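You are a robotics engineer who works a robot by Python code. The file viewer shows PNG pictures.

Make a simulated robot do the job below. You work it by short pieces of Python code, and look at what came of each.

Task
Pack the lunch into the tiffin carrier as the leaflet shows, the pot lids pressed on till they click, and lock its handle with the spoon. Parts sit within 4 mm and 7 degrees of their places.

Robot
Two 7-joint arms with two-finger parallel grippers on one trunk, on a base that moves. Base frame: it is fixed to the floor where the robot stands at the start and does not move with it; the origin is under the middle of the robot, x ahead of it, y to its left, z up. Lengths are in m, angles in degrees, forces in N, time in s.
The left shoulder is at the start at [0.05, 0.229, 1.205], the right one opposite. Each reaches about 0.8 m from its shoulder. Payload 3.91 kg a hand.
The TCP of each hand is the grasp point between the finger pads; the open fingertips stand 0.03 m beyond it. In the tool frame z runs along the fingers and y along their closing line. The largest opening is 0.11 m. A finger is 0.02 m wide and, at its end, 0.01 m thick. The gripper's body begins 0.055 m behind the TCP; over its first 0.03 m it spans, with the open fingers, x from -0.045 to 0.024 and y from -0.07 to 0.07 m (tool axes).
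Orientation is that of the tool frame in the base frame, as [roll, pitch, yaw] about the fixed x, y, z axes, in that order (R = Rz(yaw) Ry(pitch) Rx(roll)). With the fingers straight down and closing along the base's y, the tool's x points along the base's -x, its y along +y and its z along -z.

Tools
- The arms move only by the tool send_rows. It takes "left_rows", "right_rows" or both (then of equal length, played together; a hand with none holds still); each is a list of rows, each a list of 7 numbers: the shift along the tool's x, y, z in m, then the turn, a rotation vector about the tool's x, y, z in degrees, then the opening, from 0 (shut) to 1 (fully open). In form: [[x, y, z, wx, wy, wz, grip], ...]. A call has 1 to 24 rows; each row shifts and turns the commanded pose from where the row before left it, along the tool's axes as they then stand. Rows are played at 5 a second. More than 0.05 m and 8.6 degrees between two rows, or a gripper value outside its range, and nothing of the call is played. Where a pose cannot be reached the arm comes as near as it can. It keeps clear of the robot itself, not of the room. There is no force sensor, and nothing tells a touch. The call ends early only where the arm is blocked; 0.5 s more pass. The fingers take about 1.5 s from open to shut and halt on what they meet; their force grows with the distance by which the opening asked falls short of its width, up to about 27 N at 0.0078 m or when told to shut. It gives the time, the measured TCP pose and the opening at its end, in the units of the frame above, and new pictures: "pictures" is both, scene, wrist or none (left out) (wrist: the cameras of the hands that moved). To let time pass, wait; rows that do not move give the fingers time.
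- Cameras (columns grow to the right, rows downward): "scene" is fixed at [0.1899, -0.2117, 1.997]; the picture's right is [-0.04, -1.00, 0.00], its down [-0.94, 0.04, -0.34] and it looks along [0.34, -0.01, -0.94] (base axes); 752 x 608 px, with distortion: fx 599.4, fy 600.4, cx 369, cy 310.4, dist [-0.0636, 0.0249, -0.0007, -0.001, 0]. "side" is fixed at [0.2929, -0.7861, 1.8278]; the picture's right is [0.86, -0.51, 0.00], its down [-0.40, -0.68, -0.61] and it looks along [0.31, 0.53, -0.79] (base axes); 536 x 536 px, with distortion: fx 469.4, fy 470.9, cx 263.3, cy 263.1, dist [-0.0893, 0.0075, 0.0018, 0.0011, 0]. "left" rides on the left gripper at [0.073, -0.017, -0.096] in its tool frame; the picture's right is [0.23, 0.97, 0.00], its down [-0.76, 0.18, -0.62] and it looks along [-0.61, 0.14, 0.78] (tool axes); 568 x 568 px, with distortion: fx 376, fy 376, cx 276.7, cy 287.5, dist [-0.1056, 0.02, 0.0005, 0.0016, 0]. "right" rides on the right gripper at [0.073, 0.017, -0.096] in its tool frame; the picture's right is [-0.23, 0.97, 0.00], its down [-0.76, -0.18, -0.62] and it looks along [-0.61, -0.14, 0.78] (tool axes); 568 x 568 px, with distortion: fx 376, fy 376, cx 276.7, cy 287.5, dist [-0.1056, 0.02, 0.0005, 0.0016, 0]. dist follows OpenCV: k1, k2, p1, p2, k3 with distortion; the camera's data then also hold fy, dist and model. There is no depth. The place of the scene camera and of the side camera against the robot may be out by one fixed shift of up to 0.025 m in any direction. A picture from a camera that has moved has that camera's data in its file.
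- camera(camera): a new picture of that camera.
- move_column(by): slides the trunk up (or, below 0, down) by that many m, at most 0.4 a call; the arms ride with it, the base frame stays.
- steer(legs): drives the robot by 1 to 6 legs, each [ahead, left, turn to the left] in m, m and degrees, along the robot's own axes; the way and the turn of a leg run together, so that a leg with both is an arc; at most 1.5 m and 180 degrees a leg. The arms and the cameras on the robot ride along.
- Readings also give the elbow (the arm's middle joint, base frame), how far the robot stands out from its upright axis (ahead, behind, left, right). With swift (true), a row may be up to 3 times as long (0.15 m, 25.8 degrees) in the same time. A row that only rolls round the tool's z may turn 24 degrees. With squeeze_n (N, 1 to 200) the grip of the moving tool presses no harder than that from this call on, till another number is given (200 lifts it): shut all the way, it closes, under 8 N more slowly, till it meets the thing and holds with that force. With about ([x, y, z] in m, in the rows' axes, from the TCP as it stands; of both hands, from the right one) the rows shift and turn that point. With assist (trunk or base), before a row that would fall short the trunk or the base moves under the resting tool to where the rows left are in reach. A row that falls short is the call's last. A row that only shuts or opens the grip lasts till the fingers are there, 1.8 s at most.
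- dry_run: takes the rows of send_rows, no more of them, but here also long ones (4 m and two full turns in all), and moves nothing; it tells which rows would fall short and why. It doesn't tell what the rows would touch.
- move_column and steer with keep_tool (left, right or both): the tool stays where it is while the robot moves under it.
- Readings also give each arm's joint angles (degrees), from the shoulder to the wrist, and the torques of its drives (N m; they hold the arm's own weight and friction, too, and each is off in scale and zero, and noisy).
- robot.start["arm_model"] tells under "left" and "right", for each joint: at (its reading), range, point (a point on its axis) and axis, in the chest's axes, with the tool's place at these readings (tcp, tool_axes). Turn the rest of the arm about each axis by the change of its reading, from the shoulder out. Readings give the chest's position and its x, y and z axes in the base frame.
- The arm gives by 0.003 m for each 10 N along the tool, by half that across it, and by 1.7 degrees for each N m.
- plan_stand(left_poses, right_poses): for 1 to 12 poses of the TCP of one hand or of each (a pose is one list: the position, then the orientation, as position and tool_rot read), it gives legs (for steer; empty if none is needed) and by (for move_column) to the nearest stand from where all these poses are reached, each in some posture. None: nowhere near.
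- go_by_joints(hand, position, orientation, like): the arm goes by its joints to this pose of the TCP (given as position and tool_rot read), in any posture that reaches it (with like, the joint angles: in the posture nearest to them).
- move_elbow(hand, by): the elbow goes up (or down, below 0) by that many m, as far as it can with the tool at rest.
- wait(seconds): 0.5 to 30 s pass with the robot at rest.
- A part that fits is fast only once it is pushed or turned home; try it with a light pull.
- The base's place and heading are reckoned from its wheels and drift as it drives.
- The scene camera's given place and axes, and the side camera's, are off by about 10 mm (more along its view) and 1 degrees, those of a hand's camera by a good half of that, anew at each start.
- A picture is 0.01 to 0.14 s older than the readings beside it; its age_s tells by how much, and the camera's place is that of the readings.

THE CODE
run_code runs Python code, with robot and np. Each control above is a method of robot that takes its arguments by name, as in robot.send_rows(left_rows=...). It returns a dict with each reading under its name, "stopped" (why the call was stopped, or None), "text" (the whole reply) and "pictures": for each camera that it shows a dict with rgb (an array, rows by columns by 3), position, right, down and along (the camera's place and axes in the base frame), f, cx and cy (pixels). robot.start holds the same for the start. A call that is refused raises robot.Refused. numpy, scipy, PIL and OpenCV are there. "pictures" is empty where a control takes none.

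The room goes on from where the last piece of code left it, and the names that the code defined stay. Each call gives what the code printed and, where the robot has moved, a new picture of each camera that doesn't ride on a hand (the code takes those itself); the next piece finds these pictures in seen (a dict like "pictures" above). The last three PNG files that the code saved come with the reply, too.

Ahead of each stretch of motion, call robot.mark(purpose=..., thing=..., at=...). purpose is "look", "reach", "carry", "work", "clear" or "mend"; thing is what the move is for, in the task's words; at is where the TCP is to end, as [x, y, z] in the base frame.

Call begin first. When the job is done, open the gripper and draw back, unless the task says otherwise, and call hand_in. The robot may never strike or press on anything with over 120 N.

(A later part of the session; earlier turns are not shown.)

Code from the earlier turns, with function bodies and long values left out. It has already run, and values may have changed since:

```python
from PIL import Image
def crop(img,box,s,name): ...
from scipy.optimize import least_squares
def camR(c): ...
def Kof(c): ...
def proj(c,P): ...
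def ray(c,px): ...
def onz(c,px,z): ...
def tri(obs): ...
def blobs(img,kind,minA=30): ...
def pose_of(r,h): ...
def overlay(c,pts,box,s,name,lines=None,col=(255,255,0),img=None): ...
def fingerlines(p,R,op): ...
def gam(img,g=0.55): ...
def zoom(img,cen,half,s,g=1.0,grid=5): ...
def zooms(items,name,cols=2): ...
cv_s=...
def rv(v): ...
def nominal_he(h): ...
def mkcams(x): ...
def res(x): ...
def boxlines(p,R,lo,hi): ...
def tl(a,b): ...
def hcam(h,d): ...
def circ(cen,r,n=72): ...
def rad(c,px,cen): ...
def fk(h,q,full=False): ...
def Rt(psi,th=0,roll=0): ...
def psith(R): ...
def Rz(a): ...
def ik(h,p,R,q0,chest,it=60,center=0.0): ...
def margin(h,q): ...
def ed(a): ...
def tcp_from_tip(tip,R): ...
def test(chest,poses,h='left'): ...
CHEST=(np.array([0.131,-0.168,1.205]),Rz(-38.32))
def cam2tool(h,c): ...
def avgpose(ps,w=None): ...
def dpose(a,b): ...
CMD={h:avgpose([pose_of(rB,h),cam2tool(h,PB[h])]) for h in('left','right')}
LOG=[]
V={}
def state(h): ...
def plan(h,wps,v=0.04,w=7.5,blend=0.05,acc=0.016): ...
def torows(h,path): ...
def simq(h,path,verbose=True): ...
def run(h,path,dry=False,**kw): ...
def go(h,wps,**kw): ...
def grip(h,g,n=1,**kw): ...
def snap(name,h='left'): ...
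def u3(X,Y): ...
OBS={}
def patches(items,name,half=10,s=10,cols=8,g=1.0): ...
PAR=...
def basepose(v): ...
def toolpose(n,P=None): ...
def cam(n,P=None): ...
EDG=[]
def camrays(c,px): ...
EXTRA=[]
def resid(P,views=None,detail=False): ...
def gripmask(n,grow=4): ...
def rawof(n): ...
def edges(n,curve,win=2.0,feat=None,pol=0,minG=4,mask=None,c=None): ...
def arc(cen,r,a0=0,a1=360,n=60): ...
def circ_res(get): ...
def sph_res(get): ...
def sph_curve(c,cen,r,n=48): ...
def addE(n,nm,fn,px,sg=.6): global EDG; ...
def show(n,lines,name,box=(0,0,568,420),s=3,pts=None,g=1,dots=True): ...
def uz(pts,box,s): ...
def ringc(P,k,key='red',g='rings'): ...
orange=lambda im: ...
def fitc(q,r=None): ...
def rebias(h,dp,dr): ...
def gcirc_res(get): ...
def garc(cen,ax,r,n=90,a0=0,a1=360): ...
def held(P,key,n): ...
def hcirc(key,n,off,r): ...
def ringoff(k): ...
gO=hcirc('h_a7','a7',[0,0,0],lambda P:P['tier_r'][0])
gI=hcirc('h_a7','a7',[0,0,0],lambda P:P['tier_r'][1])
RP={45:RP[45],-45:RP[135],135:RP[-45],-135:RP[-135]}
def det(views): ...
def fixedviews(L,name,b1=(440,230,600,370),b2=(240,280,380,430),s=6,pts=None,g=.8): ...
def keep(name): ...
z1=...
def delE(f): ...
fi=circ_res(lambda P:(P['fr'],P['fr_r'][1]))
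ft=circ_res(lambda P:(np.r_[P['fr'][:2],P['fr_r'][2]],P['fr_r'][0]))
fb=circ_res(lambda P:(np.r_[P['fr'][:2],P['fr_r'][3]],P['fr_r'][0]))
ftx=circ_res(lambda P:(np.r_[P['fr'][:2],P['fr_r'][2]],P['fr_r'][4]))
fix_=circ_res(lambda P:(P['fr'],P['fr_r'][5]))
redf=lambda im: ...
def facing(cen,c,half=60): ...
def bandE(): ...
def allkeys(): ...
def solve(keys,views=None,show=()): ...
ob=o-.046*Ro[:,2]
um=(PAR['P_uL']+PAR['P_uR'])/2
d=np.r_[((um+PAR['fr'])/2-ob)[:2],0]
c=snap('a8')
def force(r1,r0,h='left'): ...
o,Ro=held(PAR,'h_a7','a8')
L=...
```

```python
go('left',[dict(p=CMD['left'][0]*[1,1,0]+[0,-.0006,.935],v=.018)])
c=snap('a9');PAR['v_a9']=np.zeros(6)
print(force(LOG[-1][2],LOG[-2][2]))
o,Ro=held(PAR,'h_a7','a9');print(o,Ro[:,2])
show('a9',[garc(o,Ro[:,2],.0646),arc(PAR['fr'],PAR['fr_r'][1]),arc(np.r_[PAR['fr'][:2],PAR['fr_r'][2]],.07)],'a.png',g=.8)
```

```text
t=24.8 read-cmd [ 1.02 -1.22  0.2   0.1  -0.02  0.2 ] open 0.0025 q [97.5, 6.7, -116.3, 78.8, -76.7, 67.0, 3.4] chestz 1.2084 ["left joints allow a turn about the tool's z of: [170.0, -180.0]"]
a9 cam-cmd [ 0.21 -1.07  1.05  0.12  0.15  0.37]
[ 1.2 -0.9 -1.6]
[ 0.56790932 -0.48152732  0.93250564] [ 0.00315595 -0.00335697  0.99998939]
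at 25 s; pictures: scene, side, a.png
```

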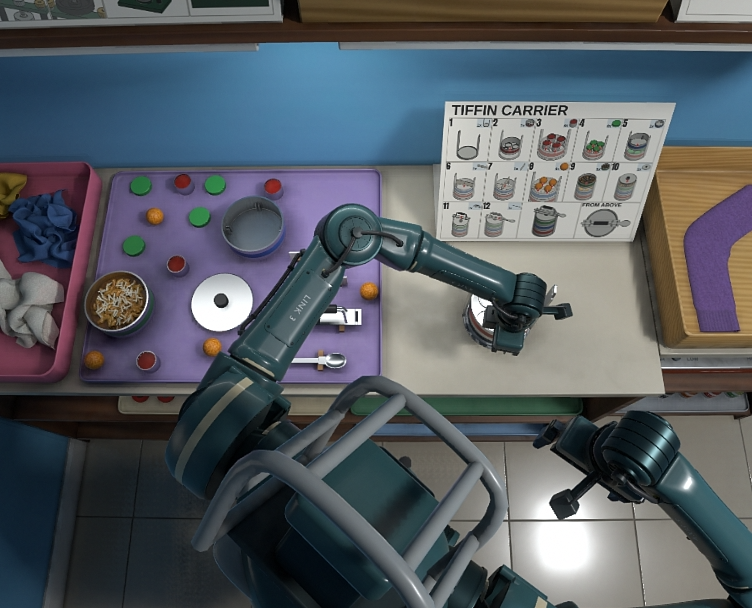

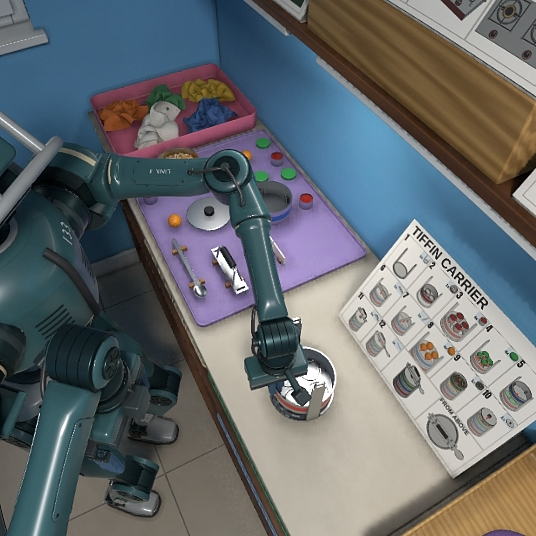

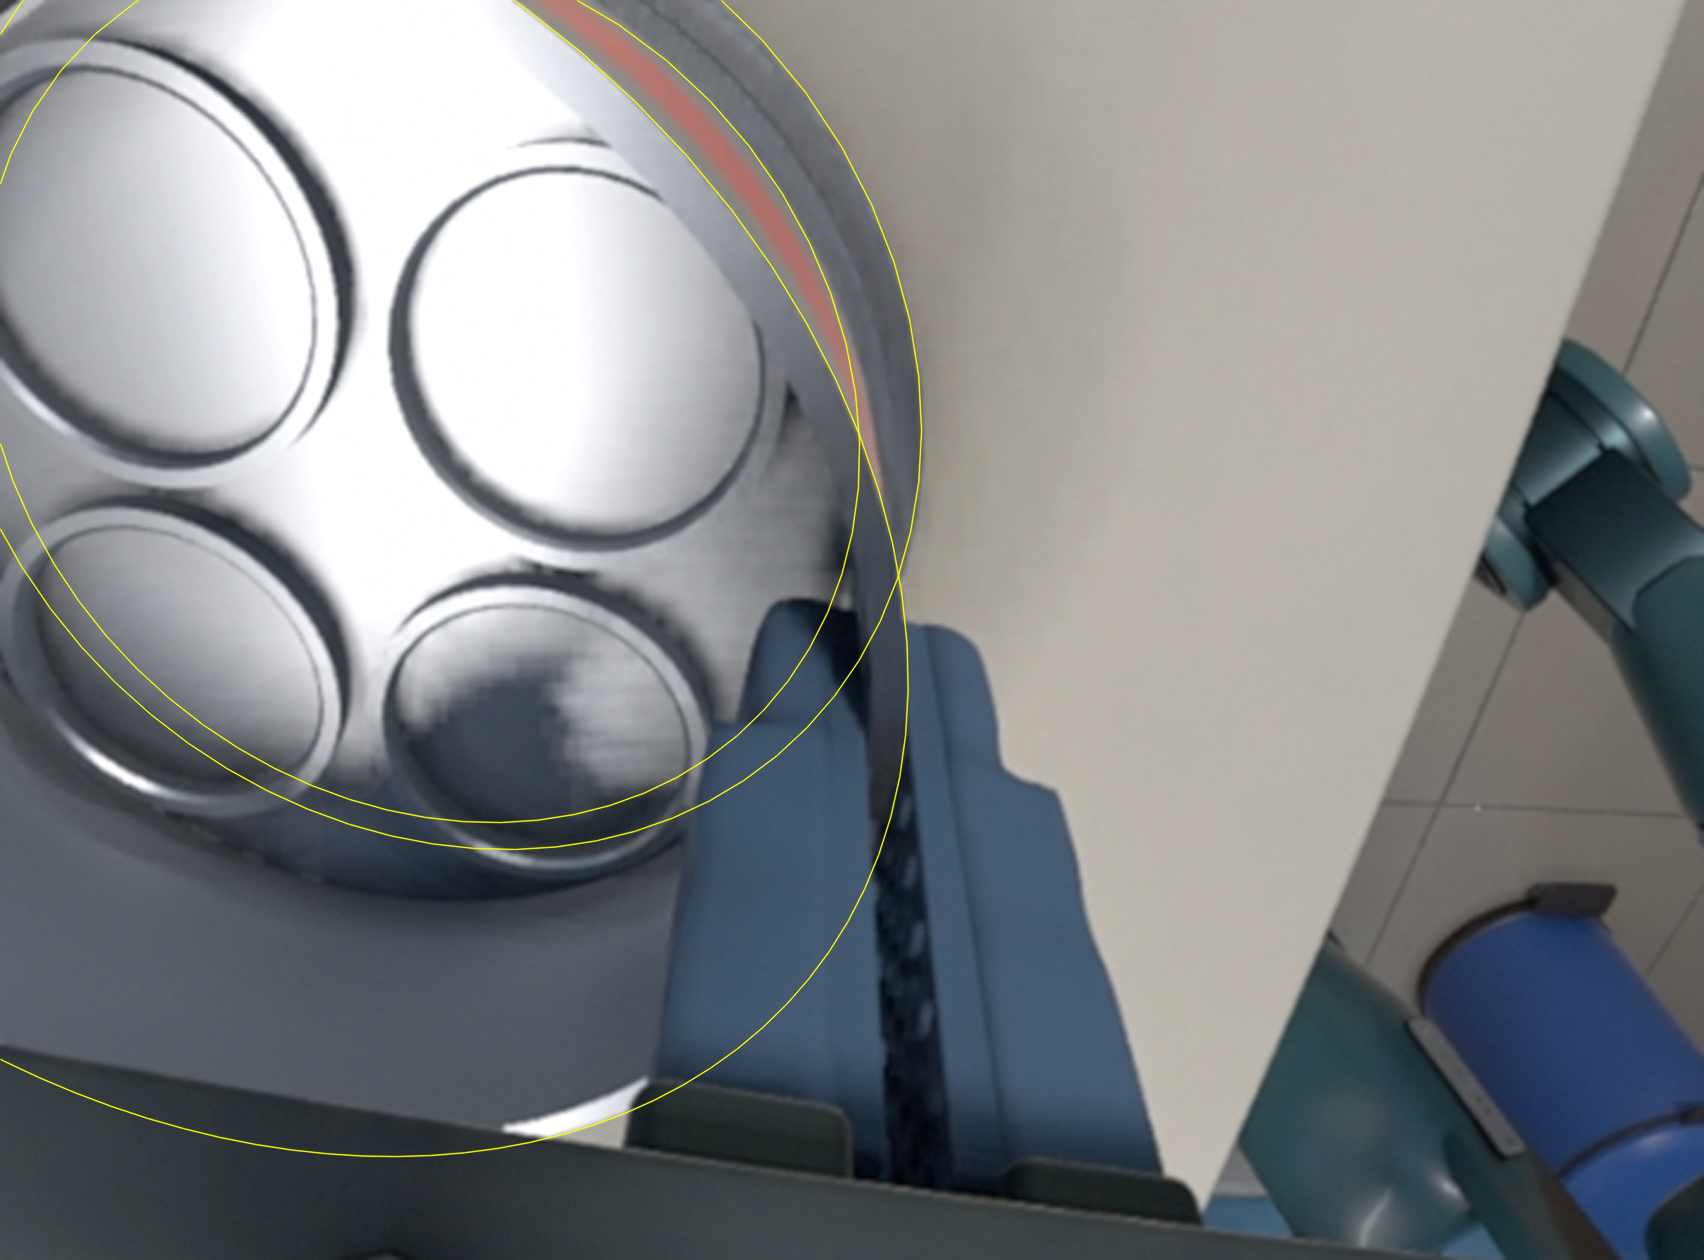

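```python
go('left',[dict(p=CMD['left'][0]*[1,1,0]+[-.0004,.0002,.9135],v=.007)])
c=snap('a10');PAR['v_a10']=np.zeros(6)
print(force(LOG[-1][2],LOG[-2][2]))
o,Ro=held(PAR,'h_a7','a10');print(o,Ro[:,2])
show('a10',[garc(o,Ro[:,2],.0646),arc(np.r_[PAR['fr'][:2],PAR['fr_r'][2]],.07)]+[garc(*hcirc('h_a7','a10',ringoff(k),.0218)(PAR)) for k in RP],'a.png',g=.8)
```

```text
t=26.1 read-cmd [ 0.92 -0.22  3.1  -0.12 -0.08  0.5 ] open 0.0031 q [95.6, 6.3, -117.3, 78.1, -78.1, 65.3, 3.7] chestz 1.2084 ["left joints allow a turn about the tool's z of: [170.0, -180.0]"]
a10 cam-cmd [ 1.52 -1.03  2.47 -0.1   0.11  0.41]
[-0.2  2.3  9.2]
[ 0.56793844 -0.48086722  0.91250953] [ 0.00264696 -0.000844    0.99999614]
at 26 s; pictures: scene, side, a.png
```

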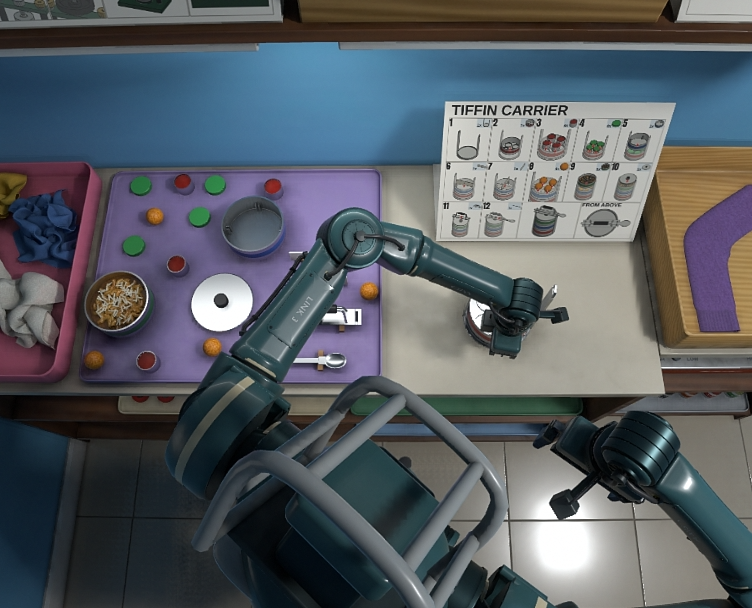

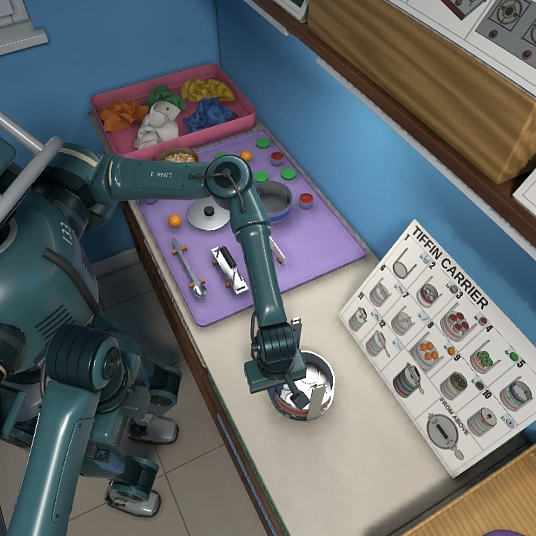

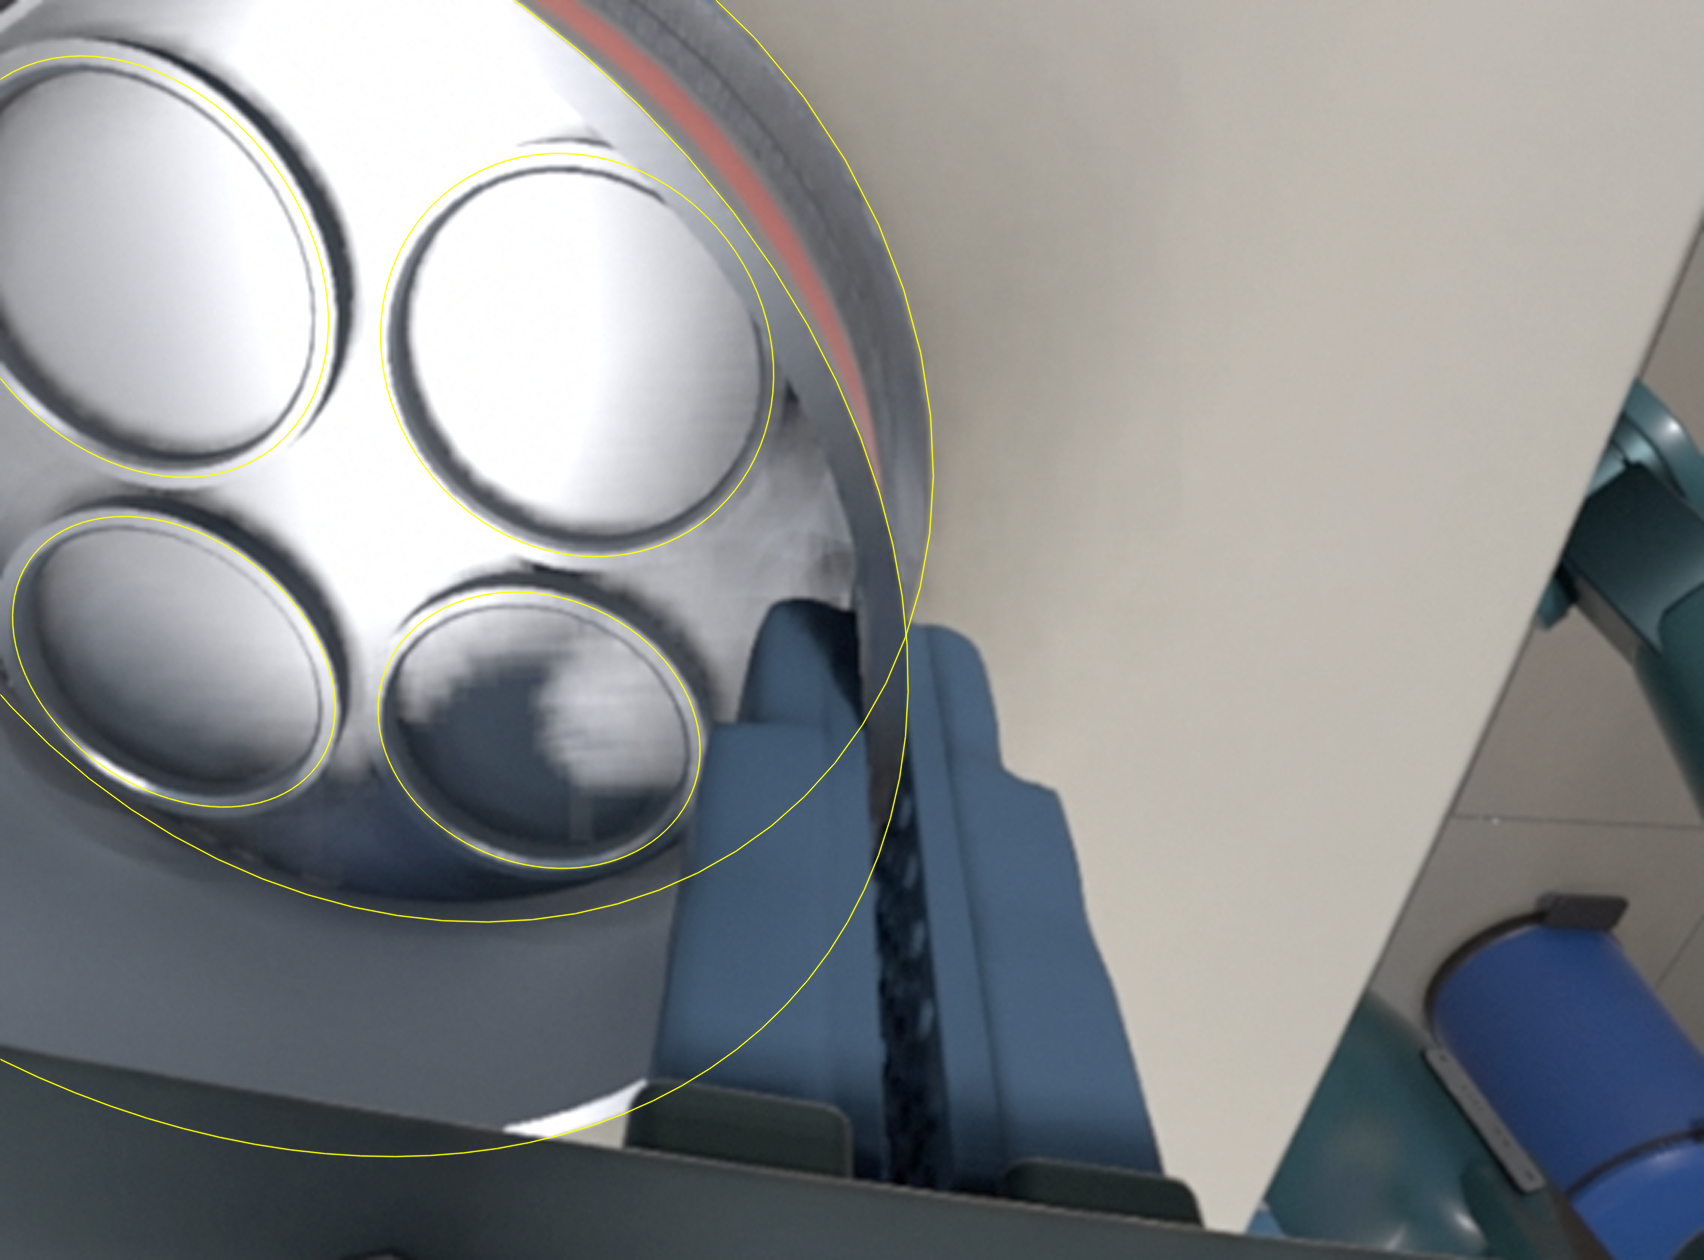

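```python
robot.mark(purpose='clear',thing='red tier',at=list(map(float,CMD['left'][0]*[1,1,0]+[0,0,1.11])))
grip('left',.024)
go('left',[dict(d=[0,0,.04],v=.02),dict(p=CMD['left'][0]*[1,1,0]+[0,0,1.11],g=.075)])
c=snap('a11');crop(c['rgb'],(0,0,568,420),3,'a.png')
```

```text
t=26.8 read-cmd [ 0.72 -0.52  0.6  -0.12 -0.08  0.5 ] open 0.0238 q [95.2, 6.2, -117.4, 77.9, -78.3, 65.1, 3.7] chestz 1.2084 ["left joints allow a turn about the tool's z of: [170.0, -180.0]"]
t=28.6 read-cmd [ 0.52 -1.32  1.7  -0.04 -0.2   0.4 ] open 0.0751 q [114.0, 9.4, -106.0, 78.4, -64.5, 83.9, 0.1] chestz 1.2046 ["left joints allow a turn about the tool's z of: [170.0, -190.0]"]
a11 cam-cmd [ 0.6  -1.49  0.87 -0.25 -0.13  0.43]
at 29 s; pictures: scene, side, a.png
```

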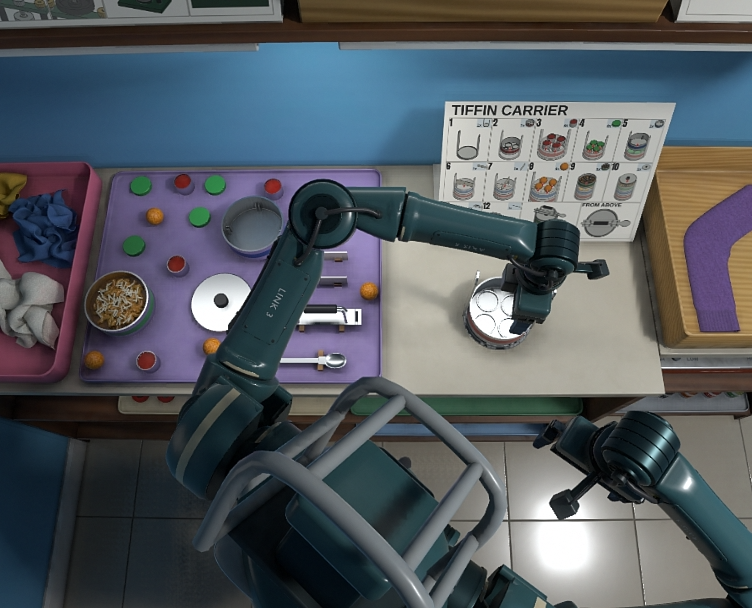

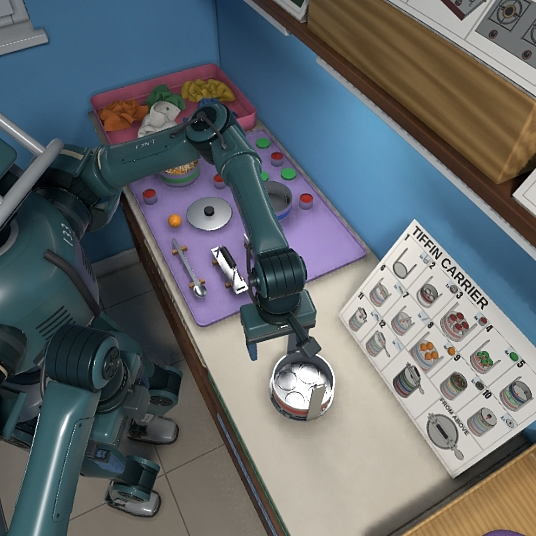

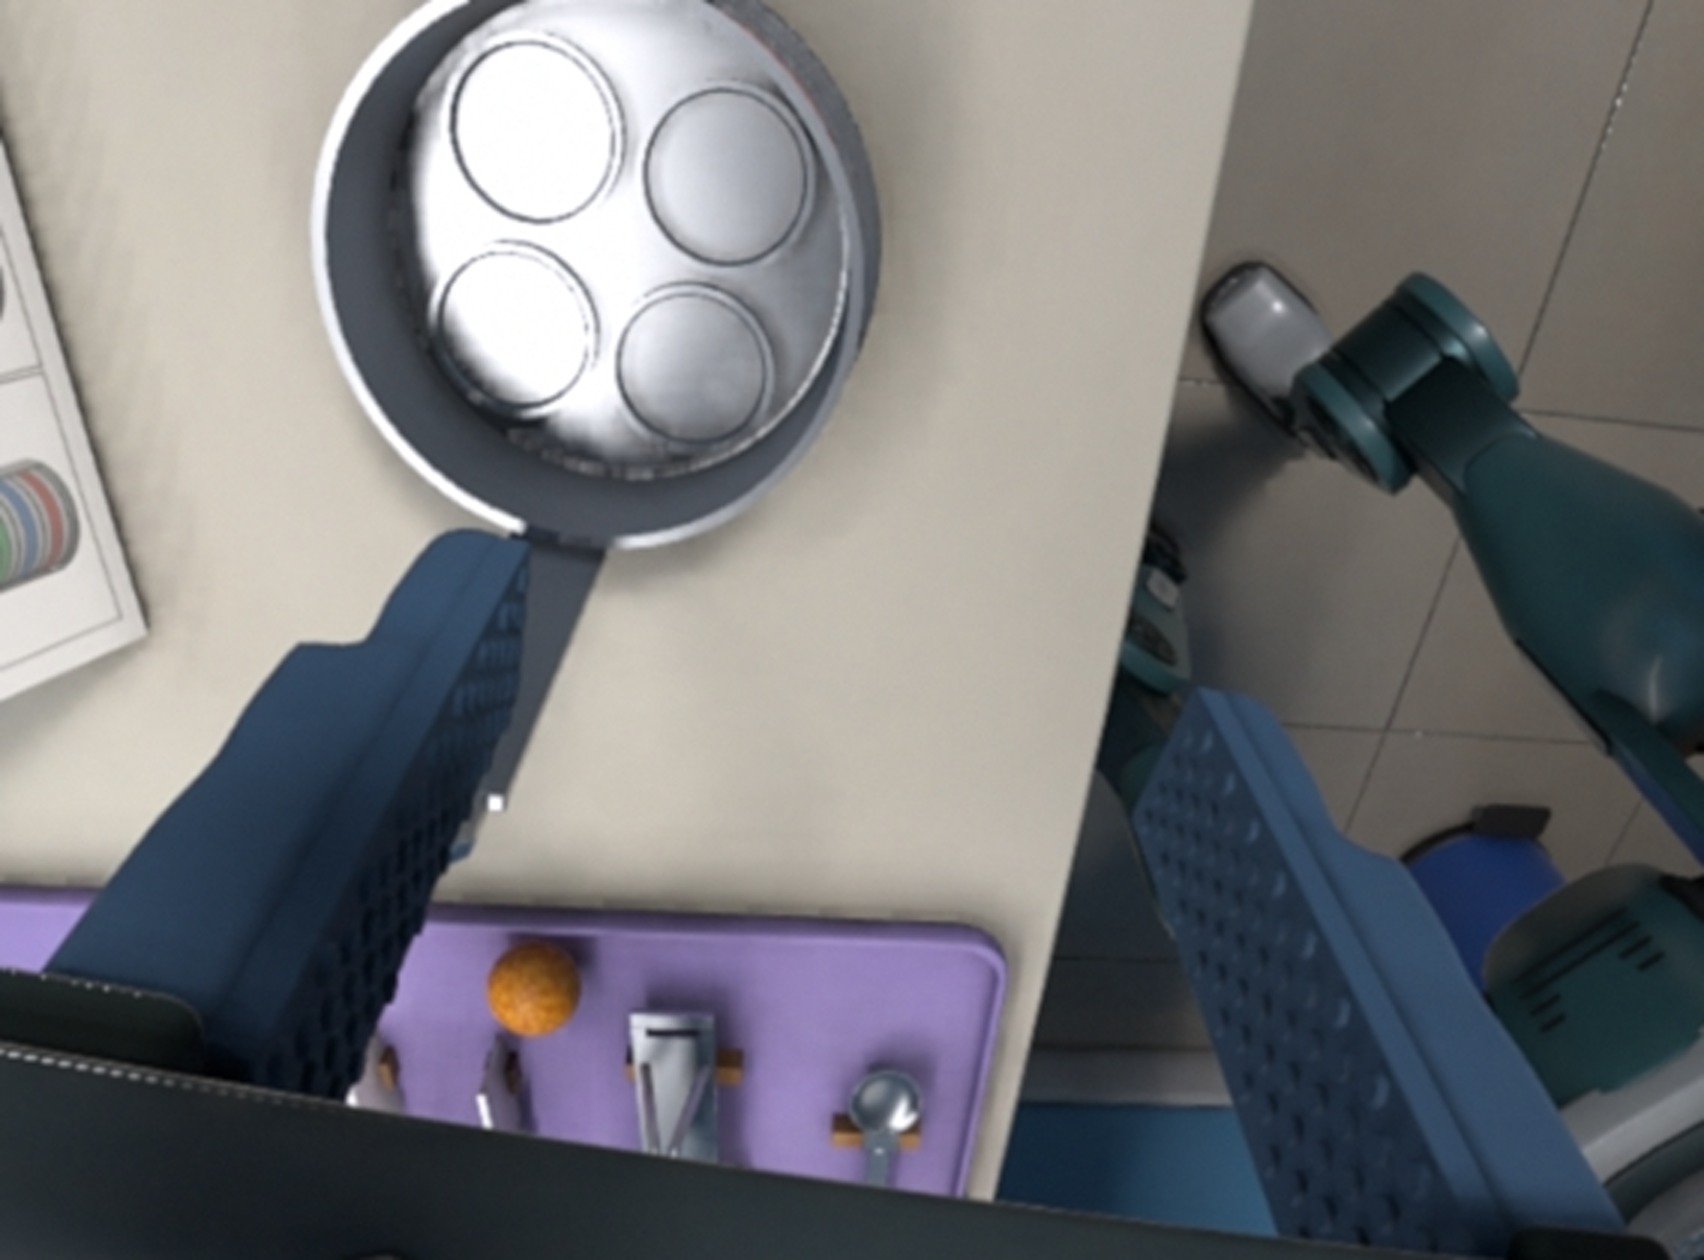

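```python
PAR['v_a11']=np.zeros(6);keep('a11')
PAR['red3']=np.array([.5679,-.4809,.9134]);PAR['rings3']=PAR['rings'].copy();PAR['rings3'][1]=np.radians(77.3);PAR['rings3'][2]-=.0023
OBS['a11']={k:u3(*v) for k,v in dict(hFR=(630,1014),hNR=(714,1014),dBr=(481,1096),leaf=(147,634)).items()}
ro3=circ_res(lambda P:(P['red3'],P['tier_r'][0]));ri3=circ_res(lambda P:(P['red3'],P['tier_r'][1]))
for it in range(2):
    addE('a11','red_o',ro3,edges('a11',arc(PAR['red3'],PAR['tier_r'][0],n=90),2));addE('a11','red_i',ri3,edges('a11',arc(PAR['red3'],PAR['tier_r'][1],n=90),2))
    addE('a11','O3',sph_res(lambda P:(P['P_O3'],P['ball_r'][0])),edges('a11',sph_curve(cam('a11'),PAR['P_O3'],.0176,30),2,orange))
    solve(['red3','v_a11'],show=('red3','v_'))
for nm,fn,rr in(('red_o',ro3,0),):
    for n in('sc_a11','si_a11'): pass
det(['a11'])
show('a11',[arc(PAR['red3'],r) for r in PAR['tier_r']]+[arc(*ringc(PAR,k,'red3','rings3')) for k in(45,-45,135,-135)],'a.png',(90,0,310,200),6)
z2=zooms([(V['a1']['raw']['rgb'],(299,340),28,12,.8),(V['a1']['raw']['rgb'],(360,384),28,12,.8),(V['l0']['raw']['rgb'],(244,294),28,12,.8),(V['l0']['raw']['rgb'],(317,167),28,12,.8),(V['l0']['raw']['rgb'],(301,329),28,12,.8),(V['lA']['raw']['rgb'],(545,260),28,12,.8)],'b.png',3)
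```

```text
cost 179.1 n 1772
red3 [ 567.7 -481.   914. ] +- [0.4 0.5 0.9]
v_a11 [ 0.7 -0.1  1.3  0.5 -0.8 -1. ] +- [0.4 0.5 0.6 1.  1.1 1.2]
cost 175.7 n 1833
red3 [ 567.6 -480.7  913.5] +- [0.4 0.5 0.8]
v_a11 [ 0.7 -0.1  1.3  0.5 -0.7 -1. ] +- [0.4 0.5 0.6 1.  1.1 1.2]
a11 red_o 69 mean 0.15 rms 0.23
a11 red_i 72 mean -0.17 rms 0.39
a11 O3 30 mean 0.06 rms 0.21
at 29 s; pictures: a.png
```

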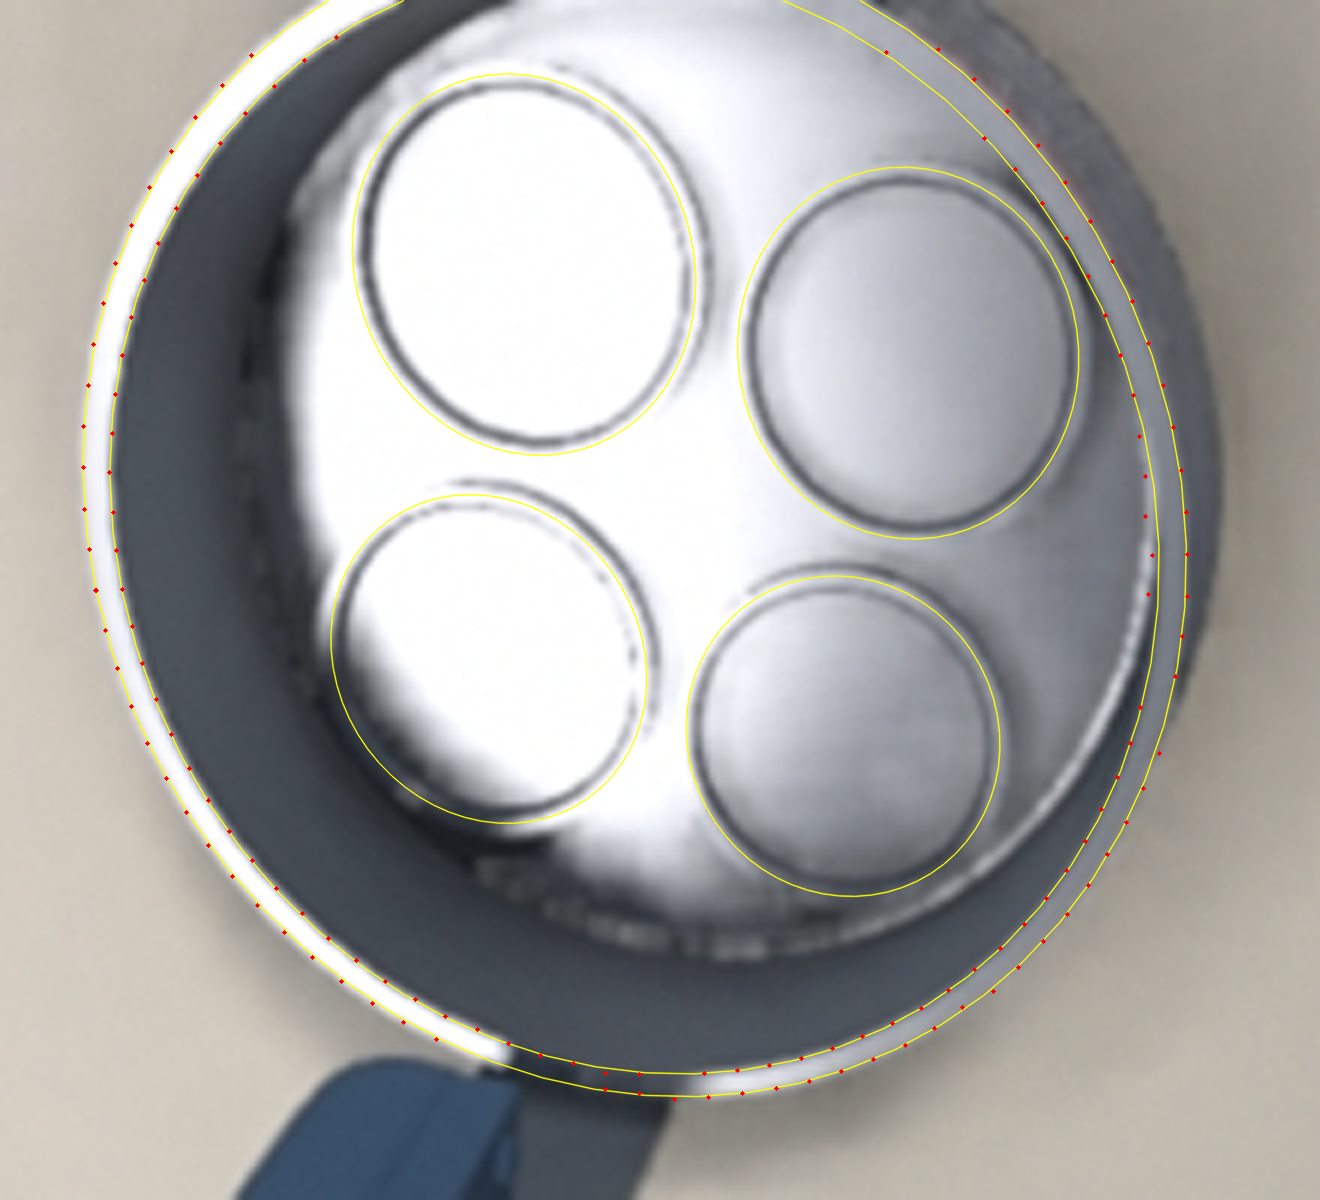

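View /workdir/runs/start0/b.png

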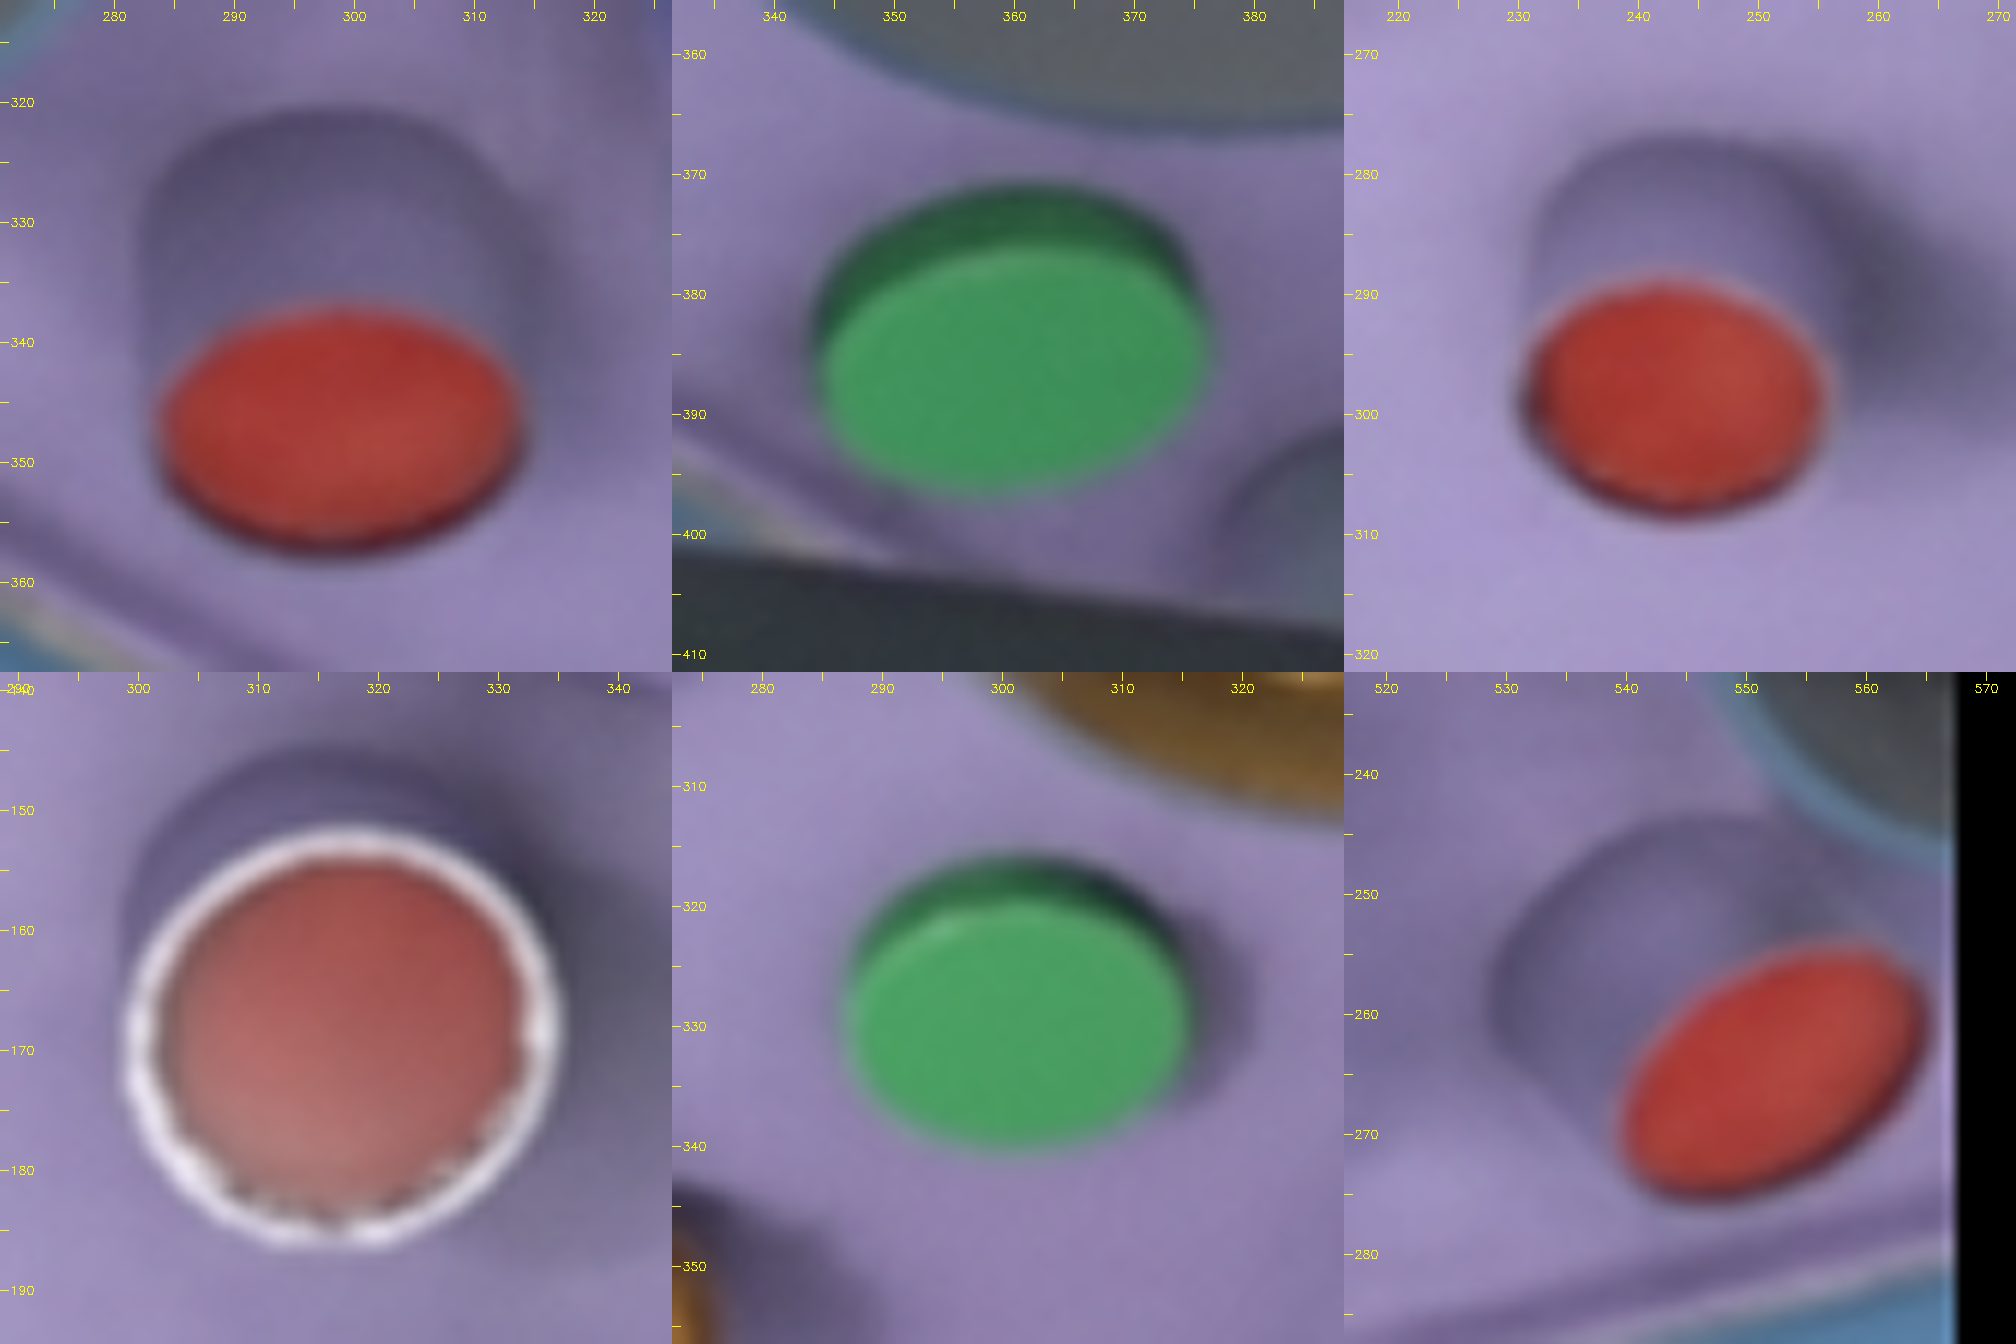

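```python
PAR['pot']=np.array([.018,.016,.030]);PAR['lid']=np.array([.0215,.010]);PAR['tray']=np.array([.862])
for k in('R1','R2','R3','R4','G1','G2','G3','G4'): PAR['q_'+k]=PAR['P_'+k][:2].copy()
def potc(k,which):
    def get(P):
        z=P['tray'][0]+(0 if which=='b' else P['pot'][2]);return np.r_[P['q_'+k],z],P['pot'][1 if which=='i' else 0]
    return get
def lidc(k,which):
    return lambda P:(np.r_[P['q_'+k],P['tray'][0]+(0 if which=='b' else P['lid'][1])],P['lid'][0])
def A(n,k,which,pts,conv,sg=.6): addE(n,k+which,circ_res((potc if k[0]=='R' else lidc)(k,which)),[conv(*p) for p in pts],sg)
A('a1','R2','i',[(160,420),(230,330),(340,305),(460,335),(525,420),(490,510),(330,560),(200,520)],z2);A('a1','R2','b',[(138,260),(170,175),(250,120),(340,104),(440,130),(505,200)],z2)
A('l0','R3','i',[(1520,400),(1570,305),(1670,280),(1770,310),(1825,395),(1780,485),(1680,522),(1570,490)],z2);A('l0','R3','b',[(1535,230),(1590,160),(1680,134),(1770,155)],z2)
A('l0','R4','o',[(125,1040),(190,895),(350,825),(500,885),(562,1030),(500,1185),(340,1250),(180,1185)],z2);A('l0','R4','i',[(155,1040),(210,918),(350,857),(480,908),(528,1030),(478,1162),(340,1220)],z2);A('l0','R4','b',[(120,940),(170,820),(320,743),(440,775)],z2)
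A('lA','R2','i',[(1620,1130),(1700,1000),(1850,942),(1930,1020),(1860,1140),(1715,1205)],z2);A('lA','R2','b',[(1490,990),(1550,880),(1710,815),(1520,1085)],z2)
A('a1','G2','t',[(822,380),(880,290),(1030,246),(1160,275),(1210,345),(1140,445),(985,492),(860,460)],z2);A('a1','G2','b',[(815,320),(880,235),(1030,182),(1150,220)],z2)
A('l0','G4','t',[(848,1030),(900,940),(1030,902),(1140,935),(1190,1030),(1140,1115),(1020,1157),(895,1115)],z2);A('l0','G4','b',[(860,950),(930,880),(1030,853),(1130,885)],z2)
EXTRA.append(lambda P:np.concatenate([(P['q_'+k]-P['P_'+k][:2])/.001 for k in('R1','R2','R3','R4','G1','G2','G3','G4')]+[[(P['tray'][0]+P['ball_r'][0]-P['P_O3'][2])/.001]]))
solve(['pot','lid','tray']+[k for k in PAR if k.startswith(('q_','P_R','P_G'))],show=('pot','lid','tray','q_'))
# --- collision model ---
def boxpts(lo,hi,st=.003):
    g=[np.linspace(lo[i],hi[i],max(2,int((hi[i]-lo[i])/st)+1)) for i in range(3)];X=np.array(np.meshgrid(*g,indexing='ij')).reshape(3,-1).T
    return X[np.any((np.abs(X-lo)<1e-9)|(np.abs(X-hi)<1e-9),1)]
def cylpts(r,z0,z1):
    return np.vstack([arc([0,0,z],r,n=48) for z in np.arange(z0,z1+1e-6,.005)])
def handpts(op,h='left'):
    o=op/2;s=-1 if h=='left' else 1
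    fg=np.vstack([boxpts(np.array([-.01,o,.002]),np.array([.01,o+.01,.03]),.002),boxpts(np.array([-.01,o,-.045]),np.array([.01,o+.0145,.002]),.002),boxpts(np.array([-.011,o,-.058]),np.array([.011,o+.017,-.043]))])
    fg=np.vstack([fg,fg*[1,-1,1]])
    body=np.vstack([boxpts(np.array([-.023,-.055,-.101]),np.array([.024,.055,-.055])),boxpts(np.array([-.045,-.016,-.1]),np.array([-.02,.016,-.058])),cylpts(.035,-.23,-.1)])
    camb=np.vstack([boxpts(np.array([.07,.02*s-.016,-.127]),np.array([.102,.02*s+.016,-.094])),boxpts(np.array([.03,.01*s-.014,-.135]),np.array([.07,.01*s+.014,-.105]))])
    return fg,body,camb
def d_upr(Q):  # Q in frame axes (u,v,z)
    d=np.c_[np.abs(np.abs(Q[:,0])-.06825)-.00175,np.abs(Q[:,1])-.013,Q[:,2]-1.045];return (np.linalg.norm(np.clip(d,0,None),axis=1)+np.minimum(d.max(1),0)).min()
def d_wall(Q,ztop):
    d=np.c_[np.abs(np.hypot(Q[:,0],Q[:,1])-.0633)-.0018,Q[:,2]-ztop];return (np.linalg.norm(np.clip(d,0,None),axis=1)+np.minimum(d.max(1),0)).min()
def d_cyl(Q,c,r,ztop):
    d=np.c_[np.hypot(*(Q[:,:2]-c[:2]).T)-r,Q[:,2]-ztop];return (np.linalg.norm(np.clip(d,0,None),axis=1)+np.minimum(d.max(1),0)).min()
def clear(a,dpsi,th,xo,tipz,op,rn,ztop_n,wallz=.9135,rho=.035):
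    """a: ring's angle in frame axes; camera inward (+dpsi); object centre at tip-level tool x = xo"""
    c=rho*ed(a);psi=a+180+dpsi;R=Rt(psi,th);tip=c-xo*ed(psi)+[0,0,tipz];p=tcp_from_tip(tip,R)
    fg,b,cm=[q@R.T+p for q in handpts(op)]
    return np.round(1000*np.array([d_upr(np.vstack([fg,b])),d_upr(cm),d_wall(fg,wallz),min(d_cyl(fg,rho*ed(a+k),rn,ztop_n) for k in(90,-90,180))]),1)
print('cols: body-upright, camera-upright, finger-wall, finger-neighbour')
for th in(16,20,24):
  for dpsi in(0,-4,-8):
    print(th,dpsi,'pot',[clear(45,dpsi,th,xo,.884,.042,.018,.897) for xo in(0.002,.005)],'lid',[clear(45,dpsi,th,xo,.893,.047,.0215,.9) for xo in(0.002,.005)])
```

```text
cost 186.4 n 1966
pot [20.1 17.9 25.5] +- [0.2 0.2 0.6]
lid [22.6  8.5] +- [0.3 0.7]
tray [865.8] +- [0.8]
q_R1 [892.7 174. ] +- [2.4 2.3]
q_R2 [871.6 -23.6] +- [0.7 0.6]
q_R3 [696.9 170.8] +- [0.8 0.4]
q_R4 [493.1 214.2] +- [0.4 0.3]
q_G1 [899.7 273.8] +- [2.2 1.8]
q_G2 [893.1 106.9] +- [0.8 1. ]
q_G3 [815.1 136.2] +- [2.  1.6]
q_G4 [751.8 273.8] +- [0.9 0.5]
cols: body-upright, camera-upright, finger-wall, finger-neighbour
16 0 pot [array([ 2.5, 33.8,  5.5,  5.1]), array([ 0.3, 33.8,  3. ,  7.9])] lid [array([ 2.5, 33.8,  4.1,  3. ]), array([ 0.3, 33.8,  1.6,  6. ])]
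16 -4 pot [array([ 6.1, 27.4,  4.2,  3.2]), array([ 3.2, 27.4,  1.7,  6. ])] lid [array([ 6.1, 27.4,  2.7,  0.9]), array([ 3.2, 27.4,  0.3,  3.7])]
16 -8 pot [array([10. , 20.8,  3. ,  1.6]), array([ 7. , 20.8,  0.6,  4.2])] lid [array([10. , 20.8,  1.4, -0.8]), array([ 7. , 20.8, -1. ,  1.6])]
20 0 pot [array([ 7.6, 33.8,  5.7,  3.8]), array([ 5.4, 33.8,  3.2,  6.6])] lid [array([ 7.6, 33.8,  4.3,  2.4]), array([ 5.4, 33.8,  1.8,  5. ])]
20 -4 pot [array([11.3, 27.4,  4.4,  2.2]), array([ 9.2, 27.4,  1.9,  4.7])] lid [array([11.2, 27.4,  2.9,  0.2]), array([ 8.9, 27.4,  0.5,  3. ])]
20 -8 pot [array([ 9.3, 20.8,  3.1,  0.6]), array([11.6, 20.8,  0.7,  3.2])] lid [array([11.8, 20.8,  1.6, -1.1]), array([10.1, 20.8, -0.8,  1. ])]
24 0 pot [array([ 0.6, 33.8,  5.9,  2.5]), array([ 2.9, 33.8,  3.4,  5.2])] lid [array([ 0.6, 33.8,  4.5,  1.4]), array([ 2.9, 33.8,  2. ,  4.2])]
24 -4 pot [array([ 3.5, 27.4,  4.6,  0.9]), array([ 5.4, 27.4,  2.1,  3.5])] lid [array([ 3.5, 27.4,  3.1, -0.2]), array([ 6.4, 27.4,  0.7,  2. ])]
24 -8 pot [array([-0.1, 20.8,  3.3, -0.2]), array([ 2.3, 20.8,  0.9,  1.8])] lid [array([ 2.9, 20.8,  1.8, -1.4]), array([ 4. , 20.8, -0.6,  0.6])]
at 29 s; pictures: none, as the robot has not moved
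```

```python
TH=20.5;XO=.003
def gtip(c,psi,z,xo=XO): return np.r_[np.asarray(c)[:2],z]-xo*ed(psi)
tip=gtip(PAR['q_R2'],190,.878)
robot.mark(purpose='reach',thing='chutney pot',at=list(map(float,tcp_from_tip(tip,Rt(190,TH)))))
path=plan('left',[dict(p=[.58,-.30,1.11],psi=235,th=6,b=.08),dict(tip=tip+[-.01,0,.09],psi=192,th=TH,g=.062,b=.05),dict(tip=tip+[0,0,.035],psi=190,v=.02)])
simq('left',path);run('left',path)
c=snap('b1');PAR['v_b1']=np.zeros(6)
show('b1',[arc(*potc('R2',w)(PAR)) for w in'oib'],'a.png')
```

```text
rows 18 err 0.0 minmargin [51. 35. 23. 37. 62. 25. 53.] end [ 103.   73. -124.   80. -101.   59. -119.]
t=32.7 read-cmd [-0.11  0.78  1.6  -0.02  0.1  -0.  ] open 0.0626 q [103.5, 72.8, -123.6, 79.5, -100.8, 59.1, -119.4] chestz 1.2032 ["left joints allow a turn about the tool's z of: [50.0, -290.0]"]
b1 cam-cmd [ 1.22  1.39 -0.28 -0.    0.02 -0.08]
at 33 s; pictures: scene, side, a.png
```

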